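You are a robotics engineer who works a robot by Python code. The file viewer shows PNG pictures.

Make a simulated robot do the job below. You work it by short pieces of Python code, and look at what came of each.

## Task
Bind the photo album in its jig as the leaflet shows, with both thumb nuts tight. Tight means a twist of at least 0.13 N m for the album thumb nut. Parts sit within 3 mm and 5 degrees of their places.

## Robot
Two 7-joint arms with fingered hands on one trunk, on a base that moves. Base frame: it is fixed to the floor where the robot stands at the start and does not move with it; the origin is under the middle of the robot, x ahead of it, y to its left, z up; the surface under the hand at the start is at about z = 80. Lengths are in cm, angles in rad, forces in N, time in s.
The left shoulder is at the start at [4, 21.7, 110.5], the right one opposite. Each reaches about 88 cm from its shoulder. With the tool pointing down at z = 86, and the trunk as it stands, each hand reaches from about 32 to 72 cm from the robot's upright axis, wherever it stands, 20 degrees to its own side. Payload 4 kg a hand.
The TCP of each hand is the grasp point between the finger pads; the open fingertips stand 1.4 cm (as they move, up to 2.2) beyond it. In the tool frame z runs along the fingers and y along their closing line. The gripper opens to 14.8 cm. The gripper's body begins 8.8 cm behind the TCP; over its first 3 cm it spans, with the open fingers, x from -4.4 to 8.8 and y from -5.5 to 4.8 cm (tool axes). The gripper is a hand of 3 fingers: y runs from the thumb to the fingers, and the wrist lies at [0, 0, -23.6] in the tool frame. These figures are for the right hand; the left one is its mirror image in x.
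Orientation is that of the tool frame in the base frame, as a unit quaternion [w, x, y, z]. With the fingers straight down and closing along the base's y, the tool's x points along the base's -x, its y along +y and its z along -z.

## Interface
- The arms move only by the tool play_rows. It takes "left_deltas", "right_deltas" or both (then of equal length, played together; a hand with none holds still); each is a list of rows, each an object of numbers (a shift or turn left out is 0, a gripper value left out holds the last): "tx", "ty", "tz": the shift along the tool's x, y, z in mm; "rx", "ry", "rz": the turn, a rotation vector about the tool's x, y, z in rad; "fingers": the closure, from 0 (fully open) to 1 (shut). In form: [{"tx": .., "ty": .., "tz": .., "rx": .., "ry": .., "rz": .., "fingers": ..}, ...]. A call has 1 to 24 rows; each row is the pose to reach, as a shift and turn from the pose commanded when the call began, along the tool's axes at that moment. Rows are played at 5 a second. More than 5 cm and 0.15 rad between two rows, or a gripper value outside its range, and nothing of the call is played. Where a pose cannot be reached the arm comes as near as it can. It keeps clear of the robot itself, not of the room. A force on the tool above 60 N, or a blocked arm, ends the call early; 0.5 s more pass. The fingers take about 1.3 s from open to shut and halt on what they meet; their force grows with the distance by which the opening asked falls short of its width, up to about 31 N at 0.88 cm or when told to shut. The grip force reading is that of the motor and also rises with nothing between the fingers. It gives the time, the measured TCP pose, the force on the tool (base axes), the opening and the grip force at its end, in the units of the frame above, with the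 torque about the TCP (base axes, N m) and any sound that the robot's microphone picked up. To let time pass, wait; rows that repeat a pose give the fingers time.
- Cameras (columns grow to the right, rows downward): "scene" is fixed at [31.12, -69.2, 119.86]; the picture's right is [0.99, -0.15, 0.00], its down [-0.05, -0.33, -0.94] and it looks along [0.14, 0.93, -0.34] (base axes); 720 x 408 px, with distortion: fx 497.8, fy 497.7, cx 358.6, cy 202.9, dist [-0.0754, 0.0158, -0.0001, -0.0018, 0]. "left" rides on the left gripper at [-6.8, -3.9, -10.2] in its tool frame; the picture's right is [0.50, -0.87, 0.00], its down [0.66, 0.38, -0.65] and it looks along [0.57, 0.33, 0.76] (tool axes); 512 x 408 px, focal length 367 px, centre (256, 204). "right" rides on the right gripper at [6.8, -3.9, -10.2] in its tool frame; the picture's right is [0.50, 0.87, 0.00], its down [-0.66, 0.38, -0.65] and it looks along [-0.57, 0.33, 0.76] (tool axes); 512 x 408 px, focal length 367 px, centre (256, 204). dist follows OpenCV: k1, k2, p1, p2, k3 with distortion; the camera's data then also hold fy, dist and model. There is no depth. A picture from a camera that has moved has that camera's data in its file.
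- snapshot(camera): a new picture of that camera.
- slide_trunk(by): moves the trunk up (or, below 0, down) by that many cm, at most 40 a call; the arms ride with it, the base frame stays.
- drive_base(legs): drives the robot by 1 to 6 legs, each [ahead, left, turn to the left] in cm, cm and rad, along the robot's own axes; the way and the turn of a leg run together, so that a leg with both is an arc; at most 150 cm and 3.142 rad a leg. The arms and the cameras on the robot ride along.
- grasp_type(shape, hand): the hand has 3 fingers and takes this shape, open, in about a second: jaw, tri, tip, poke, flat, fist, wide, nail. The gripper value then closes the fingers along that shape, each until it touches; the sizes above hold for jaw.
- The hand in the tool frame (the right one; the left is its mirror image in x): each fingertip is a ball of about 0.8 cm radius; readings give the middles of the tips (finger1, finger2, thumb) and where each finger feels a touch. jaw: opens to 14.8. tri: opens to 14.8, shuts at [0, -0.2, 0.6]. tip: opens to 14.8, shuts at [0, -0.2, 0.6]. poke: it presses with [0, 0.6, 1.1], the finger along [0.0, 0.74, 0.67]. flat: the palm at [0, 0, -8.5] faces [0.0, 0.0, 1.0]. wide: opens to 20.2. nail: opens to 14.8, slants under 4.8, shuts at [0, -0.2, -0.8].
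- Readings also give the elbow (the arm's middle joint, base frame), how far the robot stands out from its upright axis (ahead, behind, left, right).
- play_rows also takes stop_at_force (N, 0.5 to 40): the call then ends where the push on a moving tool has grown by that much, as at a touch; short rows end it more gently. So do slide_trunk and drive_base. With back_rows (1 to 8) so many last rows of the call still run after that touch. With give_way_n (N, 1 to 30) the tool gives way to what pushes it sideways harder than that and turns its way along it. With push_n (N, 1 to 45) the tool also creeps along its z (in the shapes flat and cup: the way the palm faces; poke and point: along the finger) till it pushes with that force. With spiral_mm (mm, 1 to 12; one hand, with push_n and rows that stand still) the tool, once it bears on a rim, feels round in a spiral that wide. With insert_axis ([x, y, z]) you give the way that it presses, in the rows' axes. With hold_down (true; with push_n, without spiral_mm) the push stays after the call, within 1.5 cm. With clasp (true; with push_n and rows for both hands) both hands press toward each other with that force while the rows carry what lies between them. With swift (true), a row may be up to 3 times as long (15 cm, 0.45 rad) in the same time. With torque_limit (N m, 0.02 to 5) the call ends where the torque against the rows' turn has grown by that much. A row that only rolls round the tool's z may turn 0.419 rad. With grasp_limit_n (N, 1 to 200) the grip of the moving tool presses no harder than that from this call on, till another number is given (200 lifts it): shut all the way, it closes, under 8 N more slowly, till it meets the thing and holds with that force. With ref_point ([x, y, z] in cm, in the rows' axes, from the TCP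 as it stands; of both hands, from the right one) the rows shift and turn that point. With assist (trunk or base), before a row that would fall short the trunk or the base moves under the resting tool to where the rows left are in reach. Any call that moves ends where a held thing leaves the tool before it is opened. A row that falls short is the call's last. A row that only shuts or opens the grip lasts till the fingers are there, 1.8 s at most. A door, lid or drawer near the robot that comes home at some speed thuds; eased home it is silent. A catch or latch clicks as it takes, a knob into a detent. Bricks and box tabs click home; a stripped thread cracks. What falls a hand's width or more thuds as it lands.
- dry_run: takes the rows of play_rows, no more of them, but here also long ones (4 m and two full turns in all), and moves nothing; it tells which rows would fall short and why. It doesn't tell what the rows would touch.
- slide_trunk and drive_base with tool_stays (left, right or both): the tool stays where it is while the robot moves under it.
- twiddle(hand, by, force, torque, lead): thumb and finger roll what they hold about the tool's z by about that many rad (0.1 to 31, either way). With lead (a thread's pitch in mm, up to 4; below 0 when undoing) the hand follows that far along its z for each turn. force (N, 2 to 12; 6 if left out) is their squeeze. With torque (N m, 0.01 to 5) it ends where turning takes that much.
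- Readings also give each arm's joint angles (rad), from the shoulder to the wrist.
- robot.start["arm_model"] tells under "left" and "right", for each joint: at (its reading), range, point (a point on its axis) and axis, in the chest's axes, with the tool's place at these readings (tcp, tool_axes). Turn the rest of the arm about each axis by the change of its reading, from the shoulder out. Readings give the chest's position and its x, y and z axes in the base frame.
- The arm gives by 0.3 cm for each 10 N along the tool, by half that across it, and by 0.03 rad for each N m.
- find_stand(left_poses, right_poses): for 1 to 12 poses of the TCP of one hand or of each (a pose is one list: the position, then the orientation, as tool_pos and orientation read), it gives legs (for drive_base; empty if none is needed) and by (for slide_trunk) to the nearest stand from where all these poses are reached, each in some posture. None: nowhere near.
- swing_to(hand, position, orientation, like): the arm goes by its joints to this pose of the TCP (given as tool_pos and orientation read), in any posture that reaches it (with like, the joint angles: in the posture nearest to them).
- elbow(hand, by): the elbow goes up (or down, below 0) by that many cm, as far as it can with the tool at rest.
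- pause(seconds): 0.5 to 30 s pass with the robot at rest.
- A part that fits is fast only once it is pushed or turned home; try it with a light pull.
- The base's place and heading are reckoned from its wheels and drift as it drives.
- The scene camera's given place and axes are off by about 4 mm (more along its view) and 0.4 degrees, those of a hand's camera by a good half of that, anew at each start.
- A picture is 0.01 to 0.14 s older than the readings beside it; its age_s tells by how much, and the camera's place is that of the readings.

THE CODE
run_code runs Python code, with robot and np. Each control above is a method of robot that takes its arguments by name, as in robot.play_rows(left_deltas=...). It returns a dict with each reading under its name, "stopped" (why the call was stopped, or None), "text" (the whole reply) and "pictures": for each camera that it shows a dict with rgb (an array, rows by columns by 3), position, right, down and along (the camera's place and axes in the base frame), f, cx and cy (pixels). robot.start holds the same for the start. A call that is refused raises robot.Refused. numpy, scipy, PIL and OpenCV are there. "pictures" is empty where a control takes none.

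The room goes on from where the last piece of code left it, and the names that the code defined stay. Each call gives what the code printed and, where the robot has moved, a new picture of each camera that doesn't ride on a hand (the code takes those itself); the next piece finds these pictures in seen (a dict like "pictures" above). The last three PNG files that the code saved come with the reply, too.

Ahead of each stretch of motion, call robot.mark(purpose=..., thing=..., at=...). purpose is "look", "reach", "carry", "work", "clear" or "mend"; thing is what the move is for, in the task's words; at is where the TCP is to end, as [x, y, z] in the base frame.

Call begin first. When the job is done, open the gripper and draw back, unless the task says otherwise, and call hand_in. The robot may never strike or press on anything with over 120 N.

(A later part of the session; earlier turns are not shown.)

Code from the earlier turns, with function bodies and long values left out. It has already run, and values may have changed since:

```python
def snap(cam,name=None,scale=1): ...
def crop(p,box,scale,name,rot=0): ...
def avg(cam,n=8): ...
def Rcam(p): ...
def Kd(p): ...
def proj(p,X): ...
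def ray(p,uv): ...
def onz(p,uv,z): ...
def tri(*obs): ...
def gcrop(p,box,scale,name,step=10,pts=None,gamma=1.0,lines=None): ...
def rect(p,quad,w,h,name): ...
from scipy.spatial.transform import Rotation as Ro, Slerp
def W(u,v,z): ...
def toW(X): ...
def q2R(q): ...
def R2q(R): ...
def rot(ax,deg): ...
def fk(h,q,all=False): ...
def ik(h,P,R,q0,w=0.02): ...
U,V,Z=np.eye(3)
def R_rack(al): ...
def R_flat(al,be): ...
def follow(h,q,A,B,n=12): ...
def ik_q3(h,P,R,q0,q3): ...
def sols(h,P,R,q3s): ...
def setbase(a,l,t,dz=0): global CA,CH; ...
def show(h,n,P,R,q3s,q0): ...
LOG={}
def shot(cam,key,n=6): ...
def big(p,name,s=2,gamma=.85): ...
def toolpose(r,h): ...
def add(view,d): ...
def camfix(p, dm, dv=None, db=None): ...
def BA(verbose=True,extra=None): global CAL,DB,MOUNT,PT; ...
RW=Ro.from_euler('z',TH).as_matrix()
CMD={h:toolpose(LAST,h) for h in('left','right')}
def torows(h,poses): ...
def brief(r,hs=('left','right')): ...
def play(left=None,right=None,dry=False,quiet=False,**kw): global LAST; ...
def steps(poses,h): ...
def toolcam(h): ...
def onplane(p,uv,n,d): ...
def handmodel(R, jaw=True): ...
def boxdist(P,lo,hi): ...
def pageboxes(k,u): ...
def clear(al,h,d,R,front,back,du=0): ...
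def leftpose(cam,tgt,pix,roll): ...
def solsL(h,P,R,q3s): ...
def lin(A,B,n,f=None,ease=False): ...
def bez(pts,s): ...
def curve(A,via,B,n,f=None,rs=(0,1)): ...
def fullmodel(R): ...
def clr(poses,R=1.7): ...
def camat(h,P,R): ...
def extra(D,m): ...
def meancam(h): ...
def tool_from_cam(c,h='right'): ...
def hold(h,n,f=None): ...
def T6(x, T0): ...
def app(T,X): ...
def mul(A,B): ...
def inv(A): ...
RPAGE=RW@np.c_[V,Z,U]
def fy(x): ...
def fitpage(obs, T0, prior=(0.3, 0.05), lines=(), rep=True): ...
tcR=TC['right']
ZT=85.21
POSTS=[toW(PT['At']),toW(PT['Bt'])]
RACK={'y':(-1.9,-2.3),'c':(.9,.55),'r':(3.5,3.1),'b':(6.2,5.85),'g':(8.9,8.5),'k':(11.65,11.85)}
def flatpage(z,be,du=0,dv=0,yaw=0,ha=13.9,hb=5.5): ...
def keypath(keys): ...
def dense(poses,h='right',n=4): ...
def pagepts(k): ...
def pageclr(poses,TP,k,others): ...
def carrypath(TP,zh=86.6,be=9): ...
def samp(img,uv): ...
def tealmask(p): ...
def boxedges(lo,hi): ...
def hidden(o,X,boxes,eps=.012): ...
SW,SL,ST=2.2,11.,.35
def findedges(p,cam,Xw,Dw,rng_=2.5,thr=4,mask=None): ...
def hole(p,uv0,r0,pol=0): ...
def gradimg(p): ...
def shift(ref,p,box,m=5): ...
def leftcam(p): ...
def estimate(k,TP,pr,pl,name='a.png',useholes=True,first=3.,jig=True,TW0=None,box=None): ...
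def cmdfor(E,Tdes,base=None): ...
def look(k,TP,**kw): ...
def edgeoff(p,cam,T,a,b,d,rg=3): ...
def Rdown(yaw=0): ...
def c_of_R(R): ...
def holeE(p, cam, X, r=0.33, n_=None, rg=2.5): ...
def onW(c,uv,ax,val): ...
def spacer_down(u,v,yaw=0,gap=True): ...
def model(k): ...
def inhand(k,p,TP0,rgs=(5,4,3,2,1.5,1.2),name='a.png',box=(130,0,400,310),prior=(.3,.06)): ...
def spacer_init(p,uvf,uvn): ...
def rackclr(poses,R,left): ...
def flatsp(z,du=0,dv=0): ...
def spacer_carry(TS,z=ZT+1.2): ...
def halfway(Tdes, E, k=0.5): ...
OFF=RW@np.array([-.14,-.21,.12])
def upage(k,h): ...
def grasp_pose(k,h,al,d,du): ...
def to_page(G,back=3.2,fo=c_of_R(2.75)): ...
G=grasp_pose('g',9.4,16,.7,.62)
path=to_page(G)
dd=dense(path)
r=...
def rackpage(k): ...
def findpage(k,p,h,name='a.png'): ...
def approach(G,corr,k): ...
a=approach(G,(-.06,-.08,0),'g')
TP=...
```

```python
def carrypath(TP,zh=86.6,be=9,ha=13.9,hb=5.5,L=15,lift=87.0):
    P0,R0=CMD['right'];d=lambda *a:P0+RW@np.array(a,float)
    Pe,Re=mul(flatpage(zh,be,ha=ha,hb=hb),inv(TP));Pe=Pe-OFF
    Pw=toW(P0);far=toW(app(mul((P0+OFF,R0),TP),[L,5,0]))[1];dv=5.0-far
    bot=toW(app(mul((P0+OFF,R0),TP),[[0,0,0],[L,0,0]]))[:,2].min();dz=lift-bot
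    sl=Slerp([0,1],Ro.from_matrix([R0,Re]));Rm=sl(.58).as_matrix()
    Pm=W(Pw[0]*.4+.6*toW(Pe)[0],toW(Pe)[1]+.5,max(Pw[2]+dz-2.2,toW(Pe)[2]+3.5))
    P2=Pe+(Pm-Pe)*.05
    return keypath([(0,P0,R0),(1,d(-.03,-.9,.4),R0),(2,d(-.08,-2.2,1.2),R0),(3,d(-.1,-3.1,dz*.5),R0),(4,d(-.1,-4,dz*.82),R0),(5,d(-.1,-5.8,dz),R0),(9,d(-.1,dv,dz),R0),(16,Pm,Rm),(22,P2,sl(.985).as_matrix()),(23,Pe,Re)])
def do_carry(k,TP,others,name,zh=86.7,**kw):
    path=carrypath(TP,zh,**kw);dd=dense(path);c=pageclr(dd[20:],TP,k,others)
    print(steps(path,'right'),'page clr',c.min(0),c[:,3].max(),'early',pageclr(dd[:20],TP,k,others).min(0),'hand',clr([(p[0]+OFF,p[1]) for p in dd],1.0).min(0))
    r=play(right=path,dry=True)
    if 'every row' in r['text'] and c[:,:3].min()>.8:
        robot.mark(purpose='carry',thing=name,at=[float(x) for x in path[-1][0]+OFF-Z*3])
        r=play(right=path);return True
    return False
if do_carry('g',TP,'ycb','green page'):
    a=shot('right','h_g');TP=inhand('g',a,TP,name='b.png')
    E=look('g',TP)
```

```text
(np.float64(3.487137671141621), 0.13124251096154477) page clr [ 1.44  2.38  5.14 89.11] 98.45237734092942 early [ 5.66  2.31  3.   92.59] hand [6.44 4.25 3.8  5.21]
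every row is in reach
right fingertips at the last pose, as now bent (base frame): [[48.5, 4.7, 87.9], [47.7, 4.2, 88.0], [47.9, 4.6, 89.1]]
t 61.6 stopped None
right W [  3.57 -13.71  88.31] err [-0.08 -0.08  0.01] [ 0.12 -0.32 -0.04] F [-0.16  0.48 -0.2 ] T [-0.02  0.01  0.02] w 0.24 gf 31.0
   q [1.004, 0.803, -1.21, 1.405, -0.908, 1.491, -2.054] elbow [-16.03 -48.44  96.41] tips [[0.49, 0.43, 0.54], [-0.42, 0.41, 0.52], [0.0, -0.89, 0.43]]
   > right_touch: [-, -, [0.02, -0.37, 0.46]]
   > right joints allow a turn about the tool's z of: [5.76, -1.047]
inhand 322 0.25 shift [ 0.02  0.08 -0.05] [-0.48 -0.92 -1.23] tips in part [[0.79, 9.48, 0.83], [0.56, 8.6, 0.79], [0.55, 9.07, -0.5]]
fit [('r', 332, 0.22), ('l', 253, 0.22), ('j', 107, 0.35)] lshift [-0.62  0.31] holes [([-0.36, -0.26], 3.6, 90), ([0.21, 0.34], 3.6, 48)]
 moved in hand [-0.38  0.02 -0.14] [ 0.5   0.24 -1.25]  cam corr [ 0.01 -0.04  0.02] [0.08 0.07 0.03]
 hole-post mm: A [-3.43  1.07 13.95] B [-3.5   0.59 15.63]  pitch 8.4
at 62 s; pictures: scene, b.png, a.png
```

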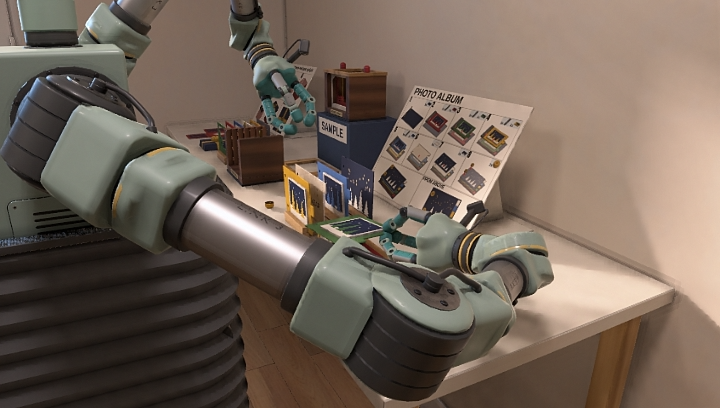

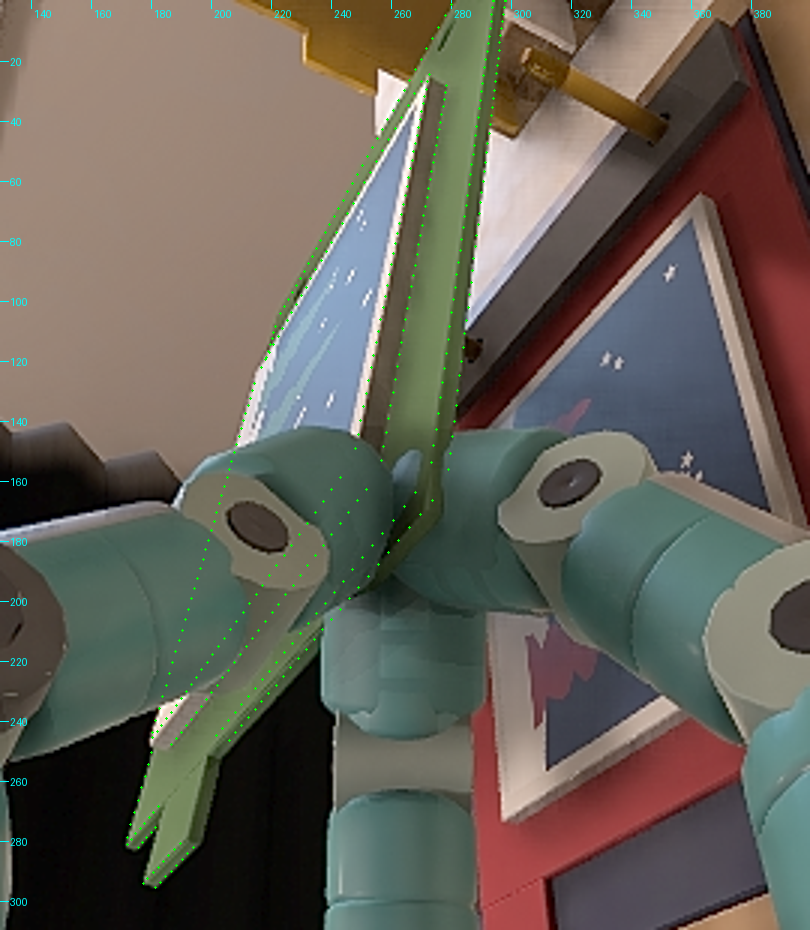

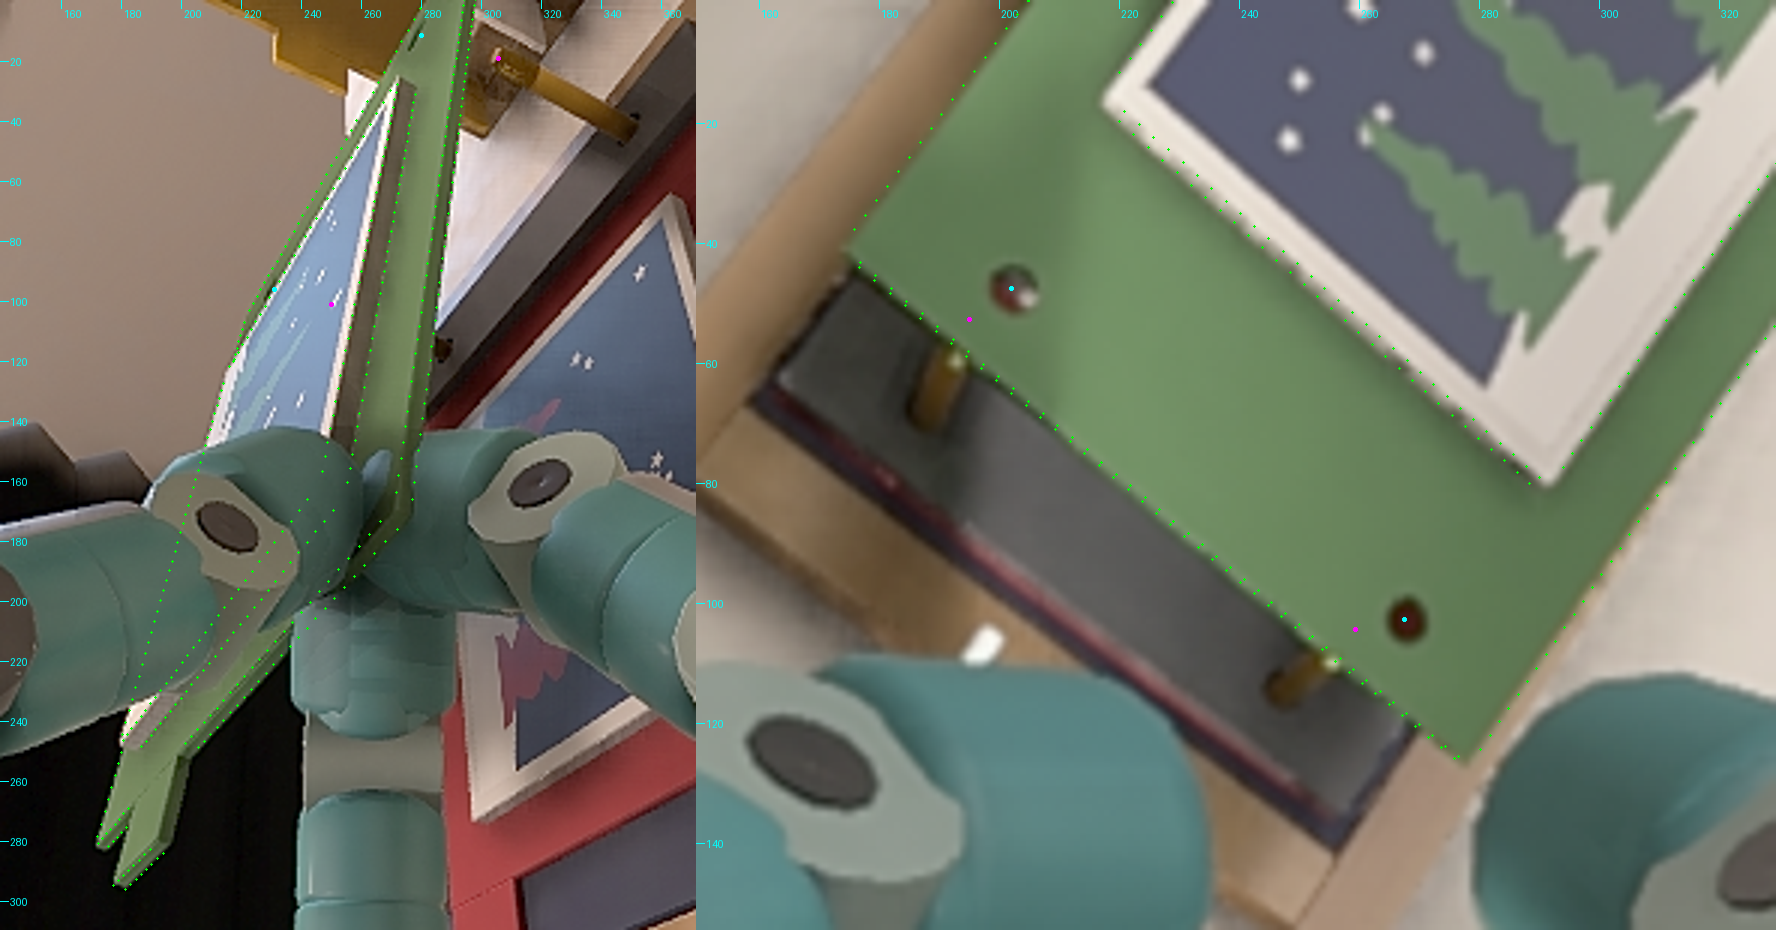

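```python
E=look('g',E['TP'],first=2)
goal=cmdfor(E,flatpage(ZT+.32,8))
r=play(right=lin(CMD['right'],goal,4,ease=True))
E=look('g',E['TP'],useholes=False,first=2)
```

```text
fit [('r', 337, 0.23), ('l', 253, 0.23), ('j', 109, 0.38)] lshift [-0.62  0.31] holes [([-0.36, -0.27], 3.6, 93), ([0.19, 0.34], 3.6, 50)]
 moved in hand [-0.01  0.   -0.  ] [ 0.01  0.01 -0.03]  cam corr [ 0.01 -0.05  0.02] [0.08 0.07 0.03]
 hole-post mm: A [-3.42  1.09 13.97] B [-3.49  0.57 15.65]  pitch 8.4
t 62.8 stopped None
right W [  3.99 -13.86  87.07] err [-0.14 -0.16  0.11] [ 0.12 -0.25 -0.14] F [-0.25  0.51 -0.2 ] T [-0.02 -0.03 -0.01] w 0.24 gf 31.3
   q [0.995, 0.773, -1.222, 1.335, -0.918, 1.541, -2.094] elbow [-15.57 -47.13  95.6 ] tips [[0.49, 0.43, 0.54], [-0.42, 0.41, 0.52], [0.0, -0.89, 0.43]]
   > right_touch: [-, -, [0.06, -0.35, 0.53]]
   > right joints allow a turn about the tool's z of: [5.76, -0.873]
fit [('r', 334, 0.23), ('l', 253, 0.18), ('j', 80, 0.31)] lshift [-0.5   0.31] holes []
 moved in hand [0.02 0.01 0.  ] [-0.01 -0.11 -0.05]  cam corr [ 0.   -0.05  0.1 ] [0.   0.03 0.02]
 hole-post mm: A [-0.19 -0.27  1.86] B [-0.23 -0.32  1.82]  pitch 8.1
at 63 s; pictures: scene, a.png
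```

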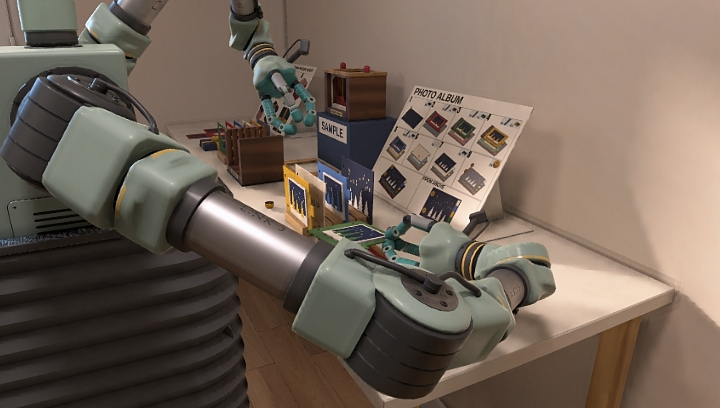

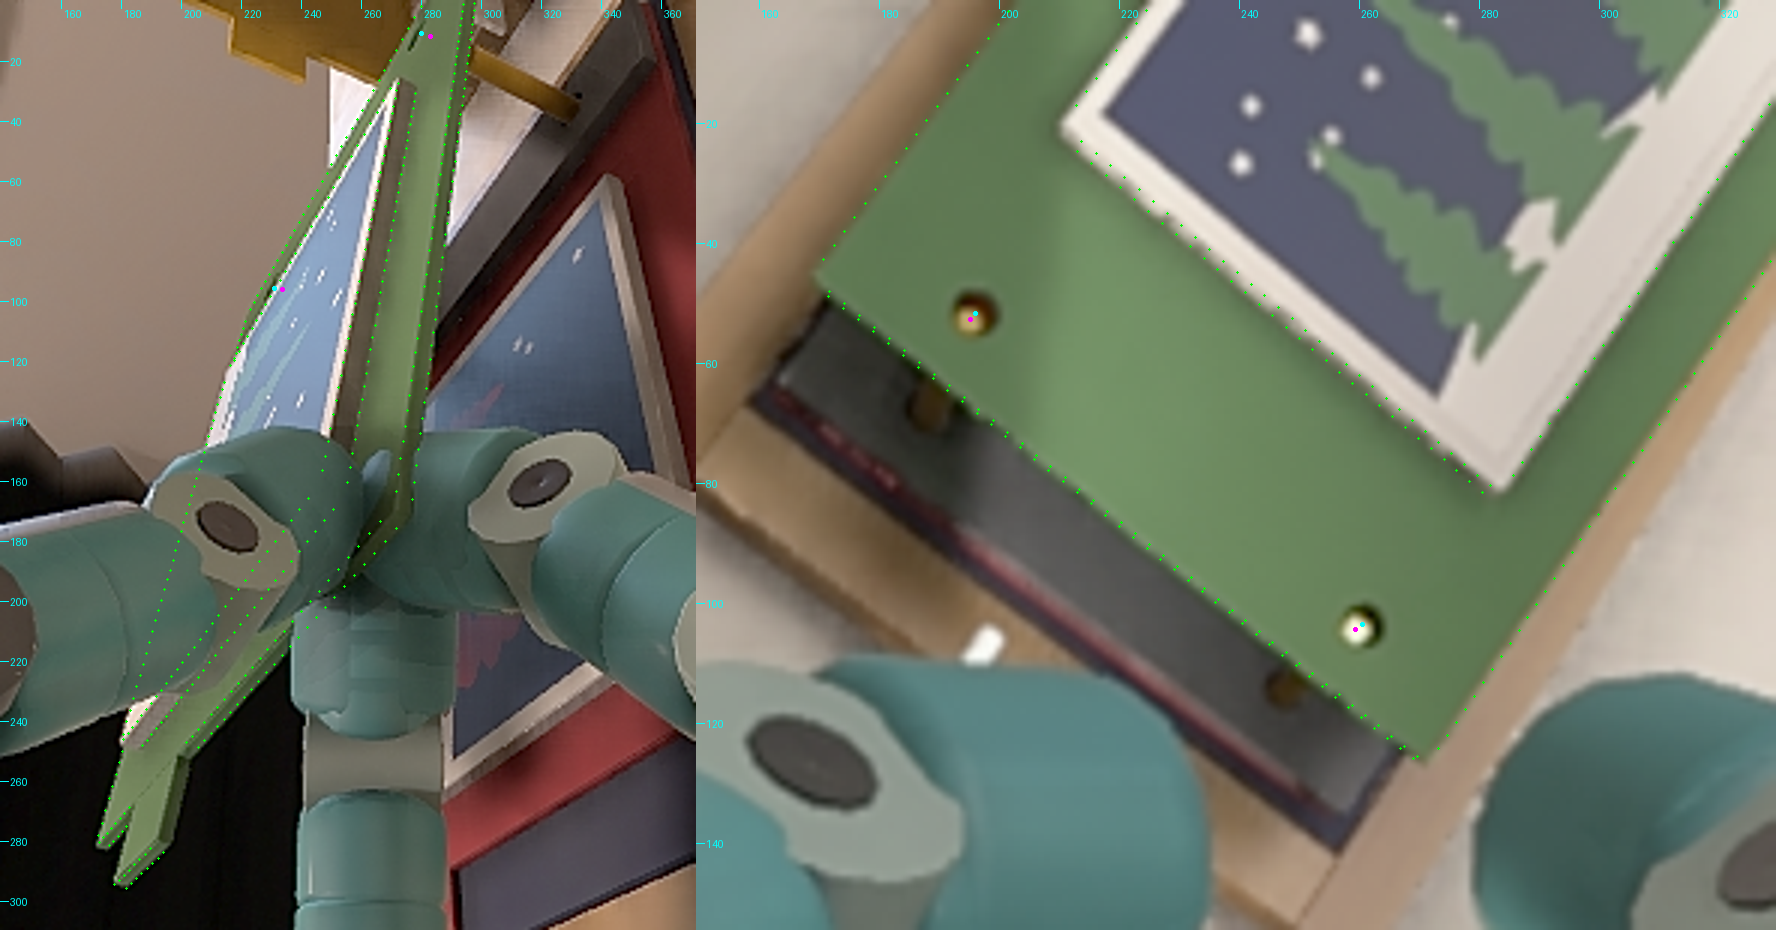

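```python
def thread(E,zend,bend=12,**kw):
    zs=[ZT-.05,ZT-.4,ZT-.8];n=max(1,int(np.ceil((ZT-.8-zend)/.5)))
    seq=[(z,8) for z in zs]+[(ZT-.8+(zend-ZT+.8)*i/n,8+(bend-8)*i/n) for i in range(1,n+1)]
    path=[cmdfor(E,flatpage(z,be,**kw))+(None,) for z,be in seq]
    print('hand clr',clr([(p[0]+OFF,p[1]) for p in path],1.0).min(0))
    return play(right=path,stop_at_force=3.5)
r=thread(E,82.6)
E=look('g',E['TP'],useholes=False,first=2.5)
```

```text
hand clr [11.71  1.36  1.1   2.1 ]
t 64.7 stopped None
right W [  4.   -13.77  85.25] err [-0.16 -0.24  0.16] [ 0.21 -0.07 -0.22] F [0.35 0.09 0.8 ] T [-0.    0.02  0.  ] w 0.24 gf 30.6
   q [1.016, 0.77, -1.274, 1.33, -0.942, 1.51, -2.075] elbow [-15.38 -47.31  96.27] tips [[0.57, 0.4, 0.55], [-0.42, 0.41, 0.52], [0.0, -0.89, 0.43]]
   > right_touch: [-, -, [0.0, -0.33, 0.48]]
   > right joints allow a turn about the tool's z of: [5.76, -1.047]
fit [('r', 335, 0.23), ('l', 291, 0.17), ('j', 87, 0.48)] lshift [-0.5   0.31] holes []
 moved in hand [ 0.01 -0.01 -0.  ] [ 0.48 -0.14 -0.17]  cam corr [-0.04 -0.08  0.09] [ 0.05 -0.   -0.03]
 hole-post mm: A [  0.47   0.18 -24.22] B [  0.42  -0.1  -24.01]  pitch 11.3
at 65 s; pictures: scene, a.png
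```

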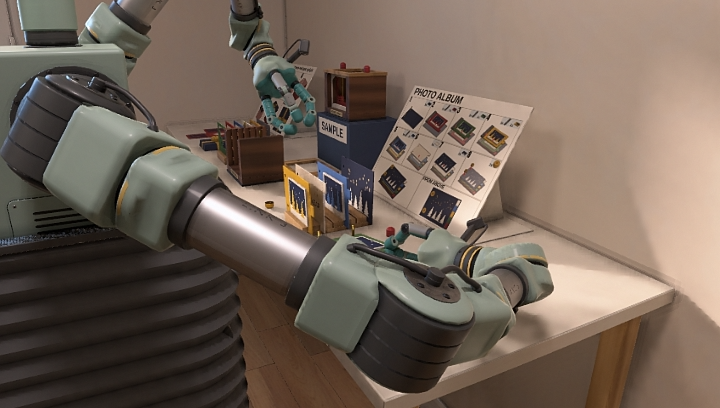

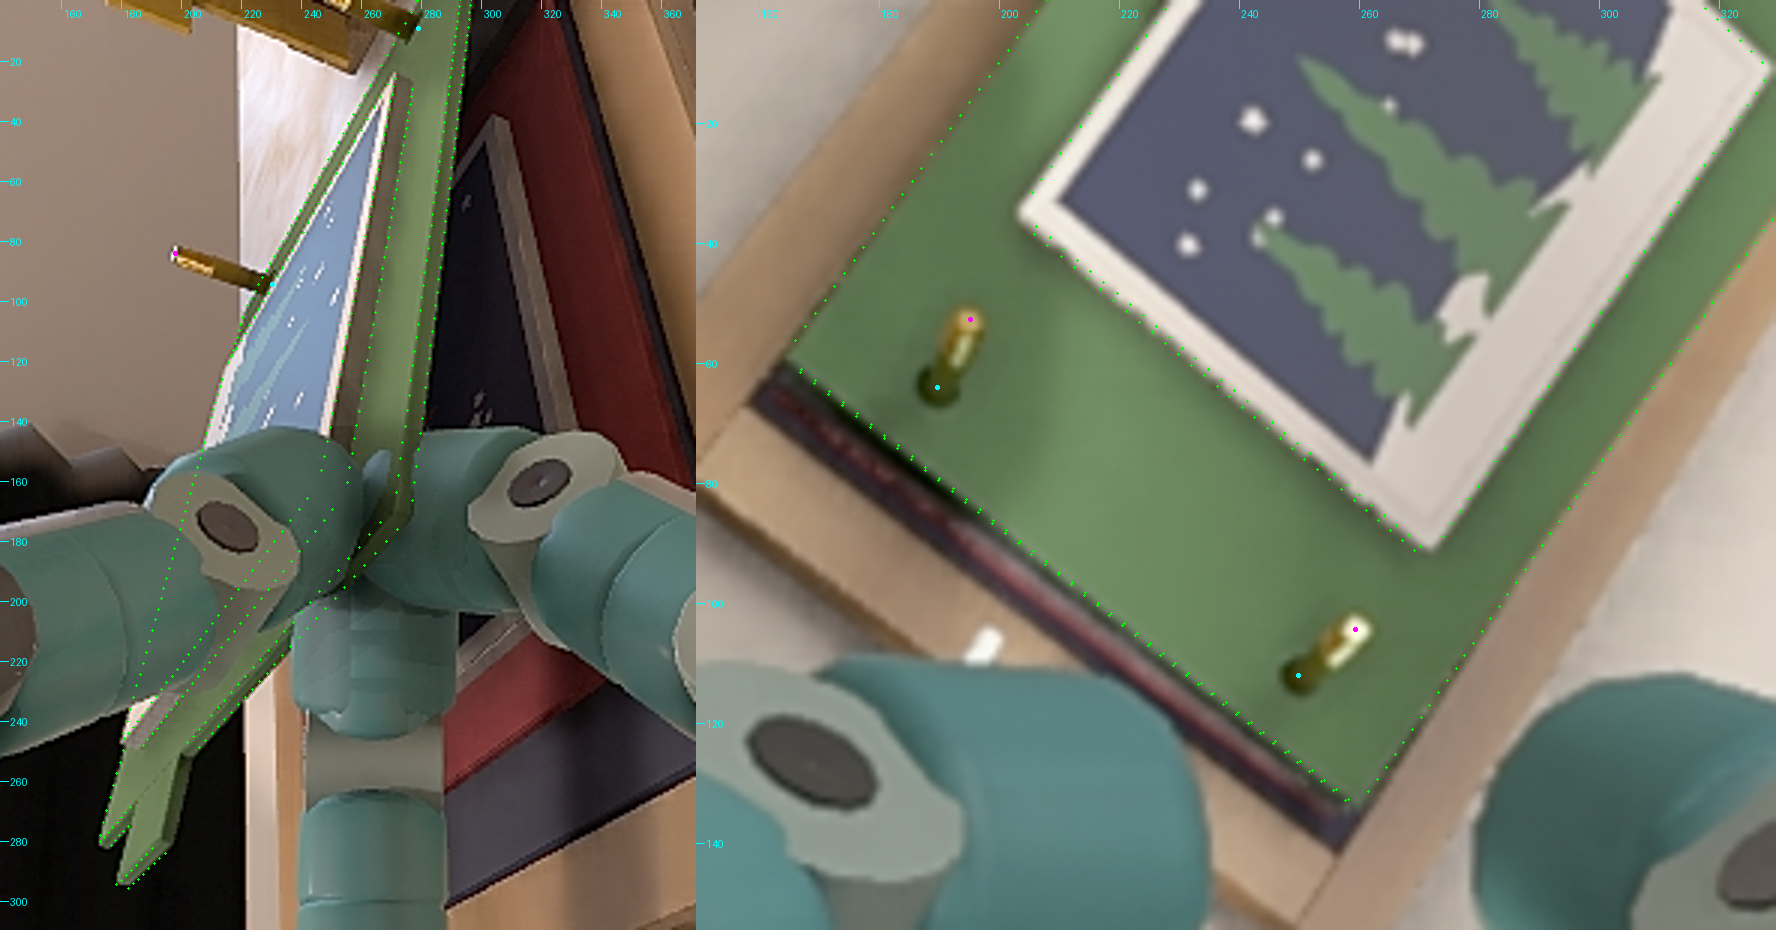

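```python
def release(name,drop=1.0,back=2.8):
    P0,R0=CMD['right'];d=lambda *a:P0+RW@np.array(a,float);pit=lambda a:rot(RW@U,-a)@R0;k=back/2.8
    path=[(P0,R0,.86),(d(0,-.3,-.4*drop),pit(3),.86),(d(0,-.8*k,-.8*drop),pit(7),.86),(d(0,-1.6*k,-drop),pit(11),.86),(d(0,-back,-.6*drop),pit(15),.86)]
    print('release clr',clr([(p[0]+OFF,p[1]) for p in path],1.85).min(0))
    robot.mark(purpose='clear',thing=name,at=[float(x) for x in path[-1][0]+OFF])
    return play(right=path,quiet=True)
def to_spacer(u,v):
    hover=(W(u,v-.55,85.4)-OFF,Rdown(-.25));P0,R0=CMD['right'];w=toW(P0)
    path=curve((P0,R0),[W(w[0]-.5,w[1]-3.5,88),W(u,v+.3,87.3)],hover,11,c_of_R(2.8),(0,.9))
    print(steps(path,'right'),clr([(p[0]+OFF,p[1]) for p in dense(path)],2.8).min(0))
    r=play(right=path,dry=True)
    if 'every row' not in r['text']:return None
    robot.mark(purpose='reach',thing='spacer strip',at=[float(x) for x in W(u,v-.4,82.4)])
    r=play(right=path);a=shot('right','hs_%d'%len(LOG))
    Tt=(CMD['right'][0]+OFF,CMD['right'][1]);T0=mul(inv(Tt),(W(u,v,81.73),RW@rot(Z,-.25)@np.c_[V,U,-Z]))
    T=inhand('s',a,T0,rgs=(5,4,3,2,1.5,1.2),prior=(.15,.01));Tw=mul(Tt,T)
    print('spacer at',toW(Tw[0]),'holes',toW(app(Tw,[[0,-3.5,0],[0,3.5,0]])),'by reading',toW(mul(tool_from_cam(camfix(a,MOUNT['right'])),T)[0]));return Tw
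r=release('green page');print(r['stopped'],[l for l in r['text'].split('\n') if 'sound' in l])
Tw=to_spacer(-1.17,-26.08)
b=shot('left','l8');gcrop(b,(130,0,380,175),5,'b.png',gamma=.7)
```

```text
release clr [11.62  0.29  0.67  1.38]
None []
(np.float64(1.359010645360282), 0.11435353387664639) [13.77  0.58  0.91  1.62]
every row is in reach
right fingertips at the last pose, as now bent (base frame): [[49.7, -9.9, 84.9], [46.6, -10.9, 84.8], [47.3, -7.9, 84.8]]
t 69.7 stopped None
right W [ -1.27 -26.58  85.41] err [-0.24 -0.16  0.13] [ 0.13  0.09 -0.5 ] F [-0.26 -0.44  0.4 ] T [-0.01  0.01  0.02] w 4.15 gf 0.0
   q [1.681, 0.906, -1.772, 2.098, -2.1, 1.723, -0.906] elbow [-14.81 -50.63 112.87] tips [[2.58, 1.44, 0.6], [-2.49, 1.36, 0.56], [0.08, -2.89, 0.63]]
   > right joints allow a turn about the tool's z of: [4.538, -2.094]
inhand 163 0.24 shift [ 0.19 -0.02  0.05] [ 0.13 -0.47 -0.39] tips in part [[-2.02, 2.35, -3.14], [-1.9, -2.72, -3.14], [2.33, -0.12, -3.08]]
spacer at [ -0.98 -26.06  81.68] holes [[ -4.48 -26.07  81.71]
 [  2.52 -26.05  81.65]] by reading [ -1.06 -26.09  81.74]
at 70 s; pictures: scene, a.png, b.png
```

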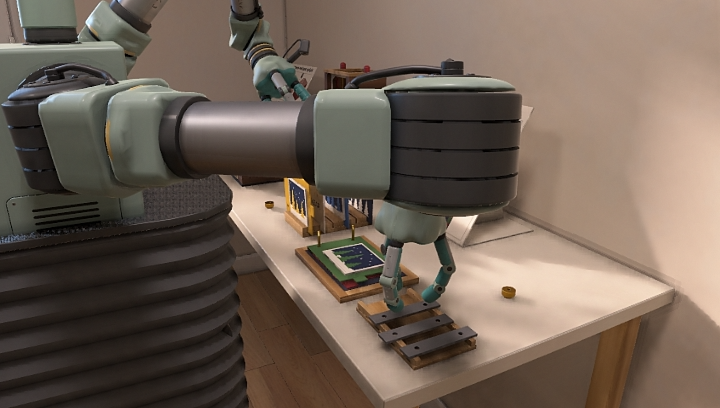

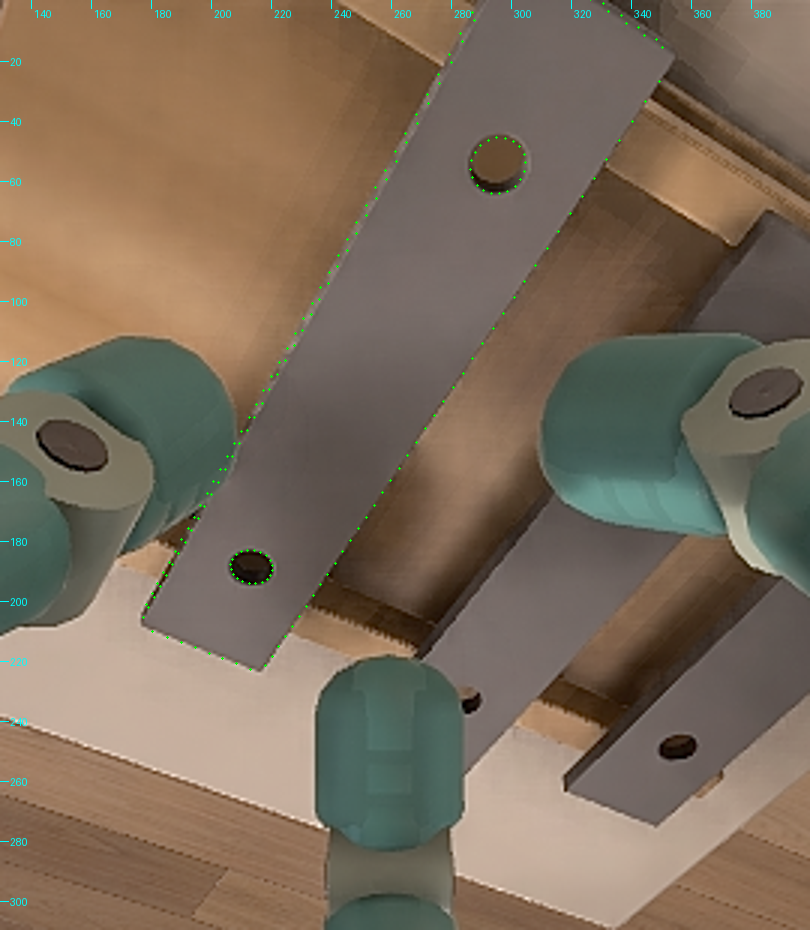

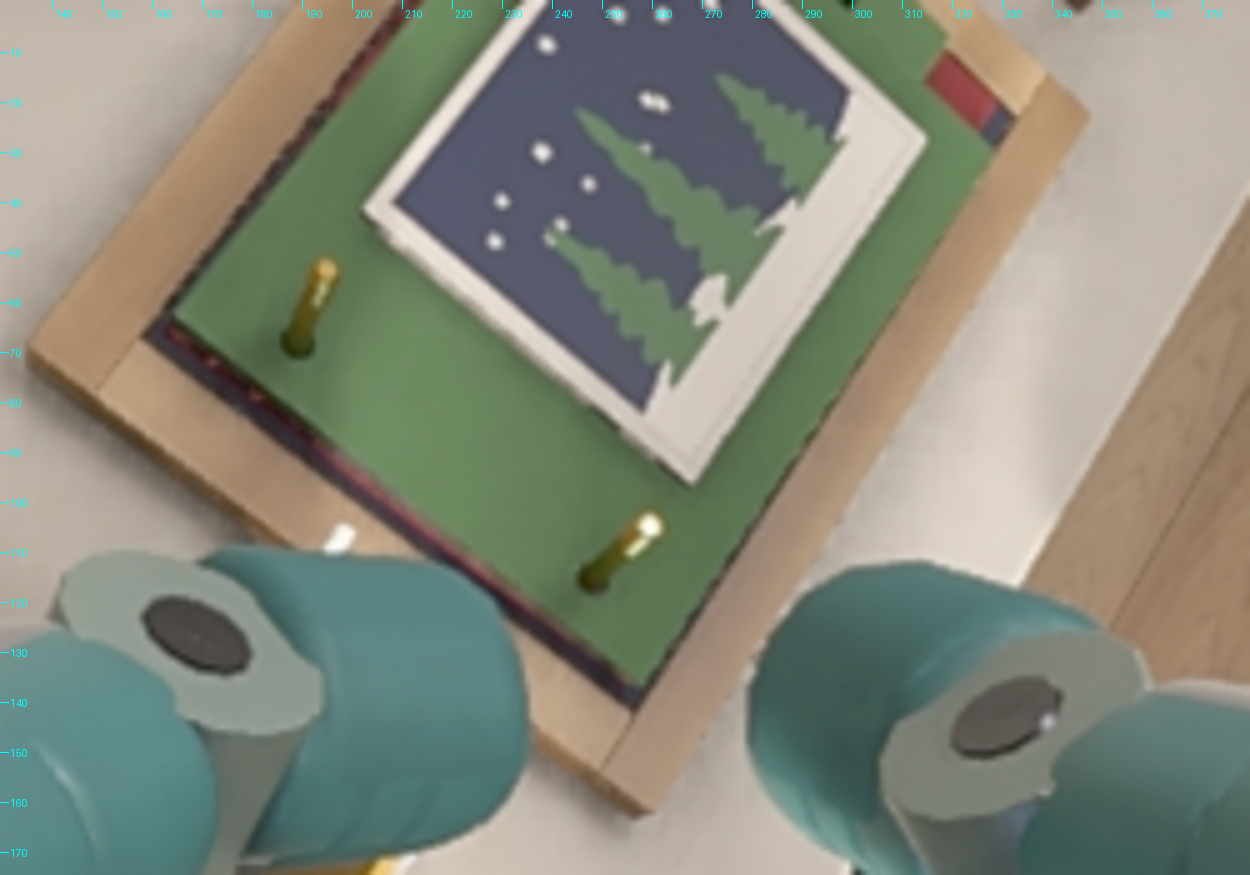

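```python
def grab_spacer(u,v,gap=2.0):
    R=Rdown(-.25);v0=v-1.1-min(gap,2.3)/2+1.55;v1=min(v0+.14,v-.41) if gap<2.1 else v0
    pts=[(u,v0,84.3),(u,v0,83.4),(u,(v0+v1)/2,82.8),(u,v1,82.42)]
    r=play(right=[(W(*q)-OFF,R,None) for q in pts],stop_at_force=3)
    if r['stopped']:return None
    r=play(right=hold('right',2,1.0),grasp_limit_n=10)
    a=shot('right','gs_%d'%len(LOG))
    hs=[holeE(a,tcR,np.array([x,-.7,.35]),rg=6)[2] for x in(3.5,-3.5)];print(hs)
    return inhand('s',a,spacer_init(a,*hs),rgs=(3,2,1.5,1.2),name='b.png')
TS=grab_spacer(-1.05,-26.07,2.2)
print(TS[0],np.degrees(Ro.from_matrix(TS[1]@np.c_[[0,-1,0],[1,0,0],[0,0,1]].T).as_rotvec()))
```

```text
t 71.3 stopped None
right W [ -1.32 -26.68  82.56] err [-0.41 -0.17  0.26] [ 0.26  0.19 -0.5 ] F [-0.82 -0.25  0.4 ] T [-0.   -0.03  0.  ] w 4.15 gf 0.1
   q [1.616, 0.902, -1.789, 2.086, -2.143, 1.67, -0.883] elbow [-14.66 -50.79 111.34] tips [[2.58, 1.44, 0.6], [-2.49, 1.36, 0.56], [0.08, -2.89, 0.63]]
   > right joints allow a turn about the tool's z of: [4.363, -2.269]
t 72.8 stopped None
right W [ -1.23 -26.83  82.45] err [-0.32 -0.32  0.15] [ 0.24  0.08 -0.5 ] F [ 0.06 -0.13 -0.6 ] T [ 0.04 -0.03  0.01] w 2.71 gf 9.5
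   q [1.614, 0.902, -1.789, 2.084, -2.143, 1.669, -0.885] elbow [-14.66 -50.79 111.34] tips [[1.1, 0.81, 0.39], [-1.08, 1.04, 0.18], [0.01, -2.05, 0.6]]
   > left_mean force: [0.1, -0.23, 0.13]
   > right_mean force: [-0.03, 0.23, 0.14]
   > right_touch: [[1.12, 0.7, 0.28], [-1.1, 0.57, 0.3], [0.01, -1.51, 0.42]]
   > right joints allow a turn about the tool's z of: [4.363, -2.269]
[array([310.97,  92.  ]), array([206.81, 239.21])]
inhand 133 0.31 shift [-0.1   0.07  0.09] [-4.95  0.08  0.27] tips in part [[-1.3, 0.83, 0.18], [-1.57, -1.35, -0.01], [1.56, -0.3, 0.14]]
[ 0.29 -0.51  0.32] [-4.95  0.1   0.68]
at 73 s; pictures: scene, b.png
```

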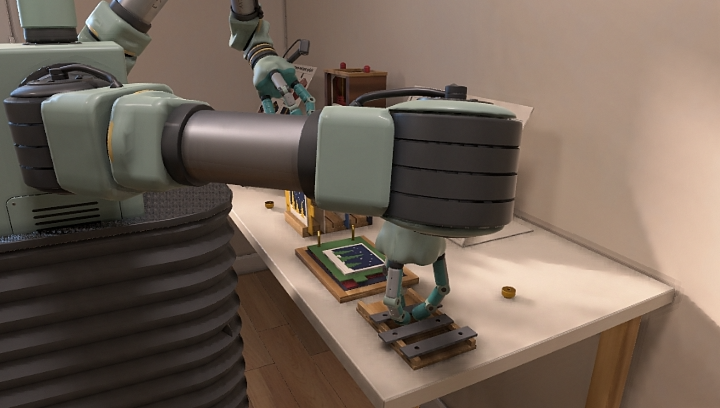

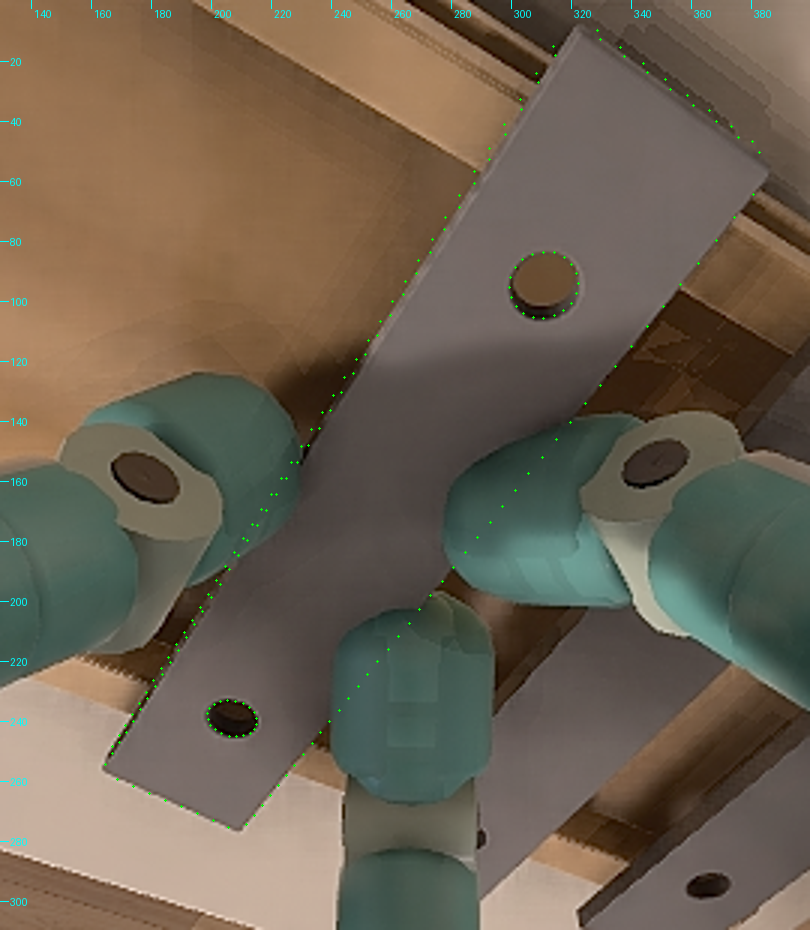

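```python
def carry_spacer(TS,left):
    path=spacer_carry(TS);path=path+[path[-1]]
    print(steps(path,'right'),len(path),rackclr(path,2.8,left).min().round(1))
    r=play(right=path,dry=True)
    if 'every row' not in r['text']:return None
    robot.mark(purpose='carry',thing='spacer strip',at=[float(x) for x in mul(flatsp(83.8),inv(TS))[0]])
    r=play(right=path)
    a=shot('right','cs_%d'%len(LOG));hs=[holeE(a,tcR,app(TS,[0,x,-ST/2]),rg=7)[2] for x in(3.5,-3.5)]
    T=spacer_init(a,*hs);T=(T[0],rot(T[1][:,1],-6)@T[1])
    T=inhand('s',a,T,rgs=(3,3,2,1.5,1.2),name='b.png',prior=(.3,.12))
    return look('s',T,useholes=False,box=(130,0,400,310),first=2)
E=carry_spacer(TS,'ycbk')
```

```text
(np.float64(3.241202567800829), 0.011250165905912666) 13 1.1
every row is in reach
right fingertips at the last pose, as now bent (base frame): [[41.7, 14.8, 86.3], [39.6, 13.9, 86.4], [39.6, 17.3, 86.3]]
t 75.7 stopped None
right W [-0.5  -0.79 86.73] err [-0.23 -0.29  0.16] [-0.09 -0.18 -0.34] F [0.   0.63 0.4 ] T [ 0.02 -0.01  0.  ] w 2.51 gf 10.5
   q [1.606, 0.26, -1.625, 1.852, -2.084, 1.719, -0.515] elbow [ -3.61 -30.69 111.72] tips [[1.25, 0.81, 0.49], [-1.36, 0.81, 0.4], [-0.08, -2.29, 0.56]]
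   > right_touch: [[1.27, 0.61, 0.39], [-1.41, 0.52, 0.46], [0.01, -1.62, 0.57]]
   > right joints allow a turn about the tool's z of: [4.014, -2.443]
inhand 139 0.17 shift [-0.1   0.07  0.16] [-6.61 -1.14  0.69] tips in part [[-1.33, 1.06, 0.18], [-1.41, -1.55, 0.15], [1.68, -0.36, -0.4]]
fit [('r', 142, 0.18), ('l', 140, 0.43), ('j', 68, 0.38)] lshift [ 0.19 -0.62] holes []
 moved in hand [-0.  0.  0.] [-0.04 -0.17  0.04]  cam corr [-0.08 -0.07  0.09] [ 0.07 -0.1  -0.03]
 hole-post mm: A [-2.26  1.82  9.74] B [-2.33  0.47  8.74]  pitch 7.6
at 76 s; pictures: scene, b.png, a.png
```

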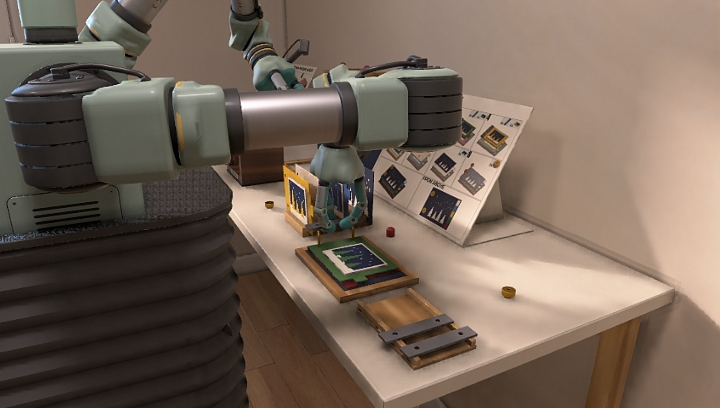

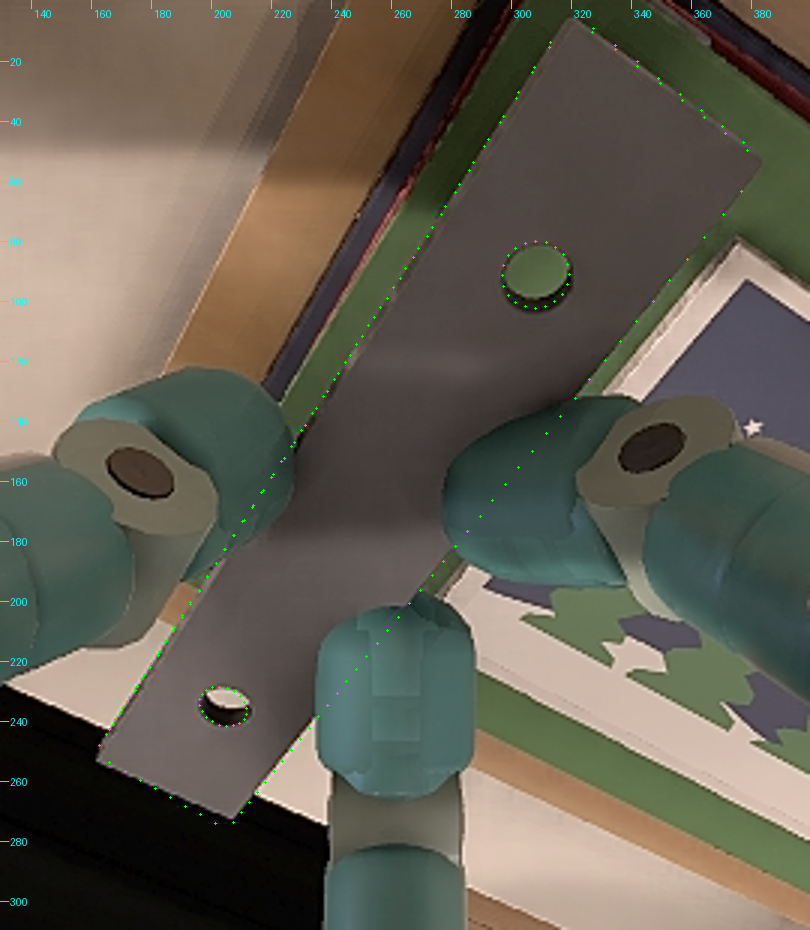

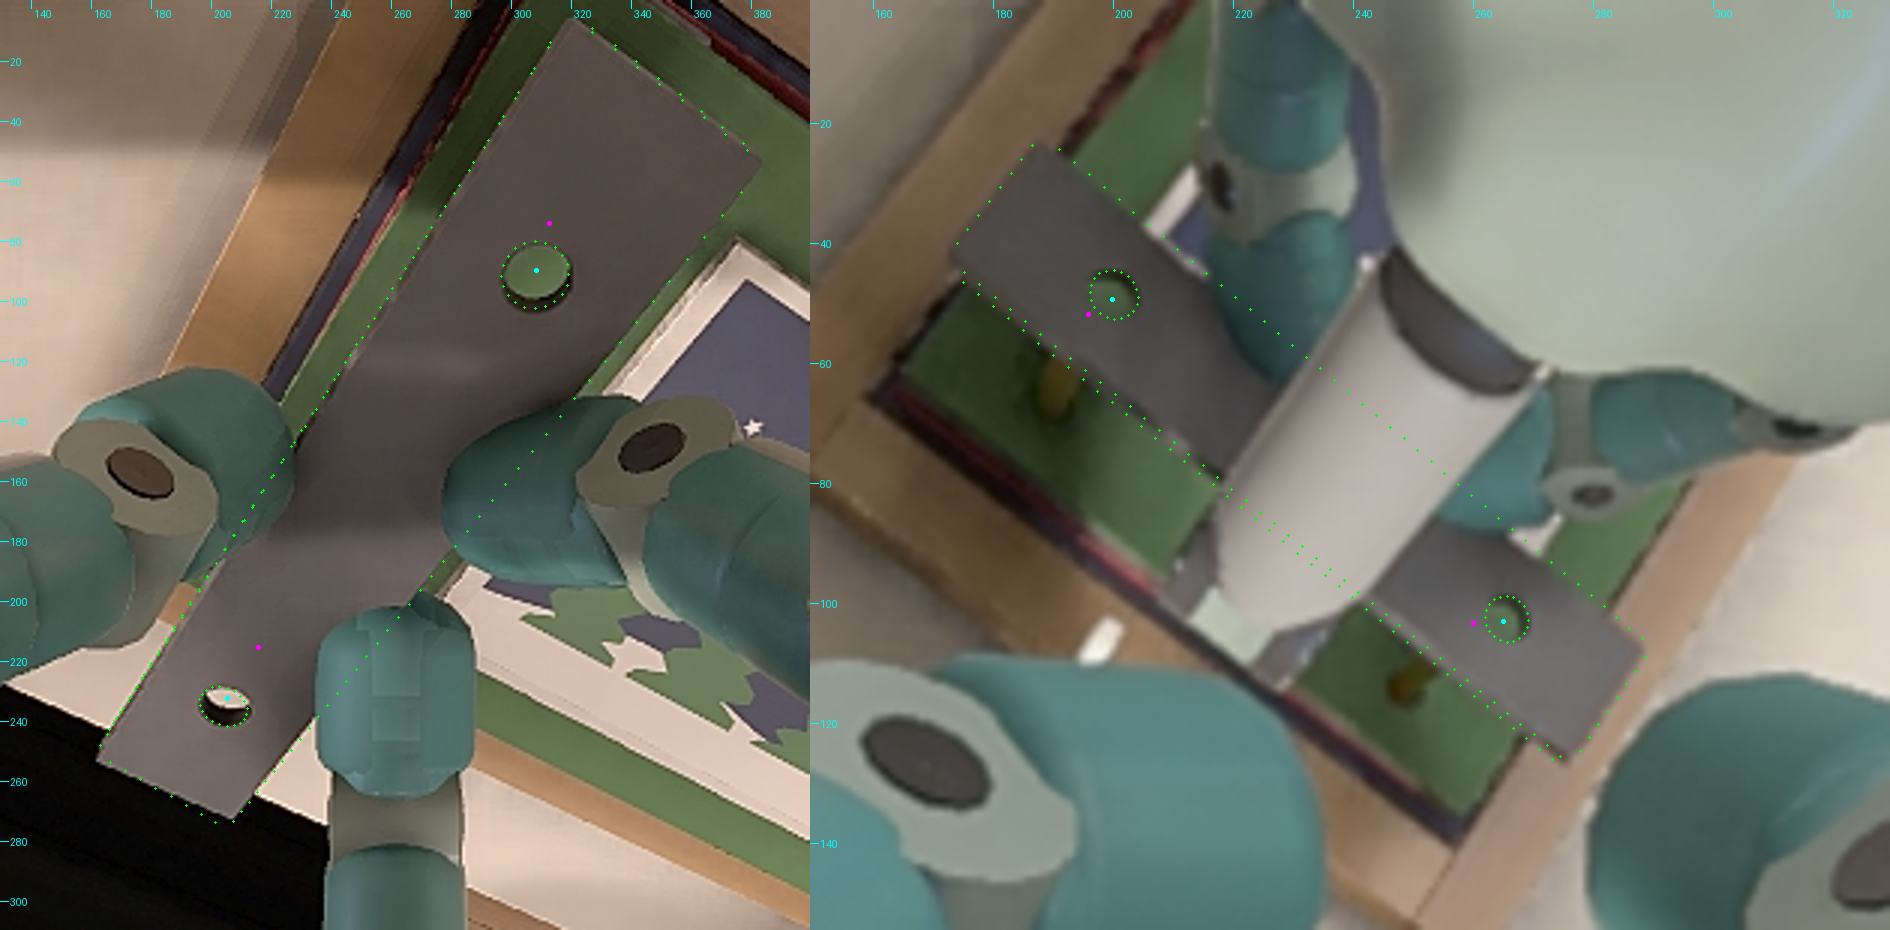

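```python
def place_spacer(E,zend):
    goal=cmdfor(E,halfway(flatsp(ZT+.45),E))
    r=play(right=lin(CMD['right'],goal,3,ease=True))
    E=look('s',E['TP'],useholes=False,box=(130,0,400,310),first=2,name='b.png')
    err=np.abs((E['H']-np.array(POSTS))[:,:2]).max()
    if err>.16:print('not aligned');return E,False
    zs=[ZT+.25,ZT,ZT-.35];n=int(np.ceil((ZT-.35-zend)/.5));zs+=[ZT-.35+(zend-ZT+.35)*i/n for i in range(1,n+1)]
    r=play(right=[cmdfor(E,halfway(flatsp(z),E,0))+(None,) for z in zs],stop_at_force=3)
    return look('s',E['TP'],useholes=False,box=(130,0,400,310),first=2.5),not r['stopped']
E,ok=place_spacer(E,83.6)
```

```text
t 76.7 stopped None
right W [-0.22 -0.83 86.24] err [-0.18 -0.19  0.17] [-0.01  0.07 -0.13] F [ 0.47 -0.79 -0.3 ] T [-0.03  0.02 -0.03] w 2.51 gf 10.2
   q [1.569, 0.305, -1.602, 1.881, -2.096, 1.66, -0.527] elbow [ -4.04 -32.44 110.67] tips [[1.25, 0.81, 0.49], [-1.36, 0.81, 0.4], [-0.08, -2.29, 0.56]]
   > right_touch: [[1.37, 0.53, 0.43], [-1.28, 0.56, 0.42], [0.06, -1.56, 0.62]]
   > right joints allow a turn about the tool's z of: [4.014, -2.618]
fit [('r', 140, 0.19), ('l', 147, 0.59), ('j', 75, 0.28)] lshift [-0.06 -0.38] holes []
 moved in hand [ 0.01  0.   -0.  ] [ 0.17  0.09 -0.  ]  cam corr [ 0.05 -0.07  0.05] [0.04 0.   0.04]
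 hole-post mm: A [0.33 0.29 5.01] B [0.28 0.61 4.75]  pitch 3.5
t 78.3 stopped None
right W [-0.21 -0.73 84.16] err [-0.14 -0.04  0.19] [-0.15  0.16 -0.33] F [-0.19 -0.25 -0.1 ] T [ 0.01 -0.01 -0.04] w 2.51 gf 10.3
   q [1.534, 0.304, -1.627, 1.883, -2.136, 1.635, -0.501] elbow [ -3.81 -32.07 109.43] tips [[1.25, 0.81, 0.49], [-1.36, 0.81, 0.4], [-0.08, -2.29, 0.56]]
   > right_touch: [[1.33, 0.62, 0.45], [-1.23, 0.5, 0.38], [-0.08, -1.66, 0.61]]
   > right joints allow a turn about the tool's z of: [4.014, -2.618]
fit [('r', 137, 0.19), ('l', 143, 0.63), ('j', 69, 0.34)] lshift [ 0.   -0.38] holes []
 moved in hand [ 0.01  0.   -0.01] [0.06 0.11 0.02]  cam corr [-0.03 -0.04  0.12] [ 0.07 -0.04 -0.  ]
 hole-post mm: A [  0.34   0.54 -16.27] B [  0.3    0.32 -16.47]  pitch 3.7
at 78 s; pictures: scene, b.png, a.png
```

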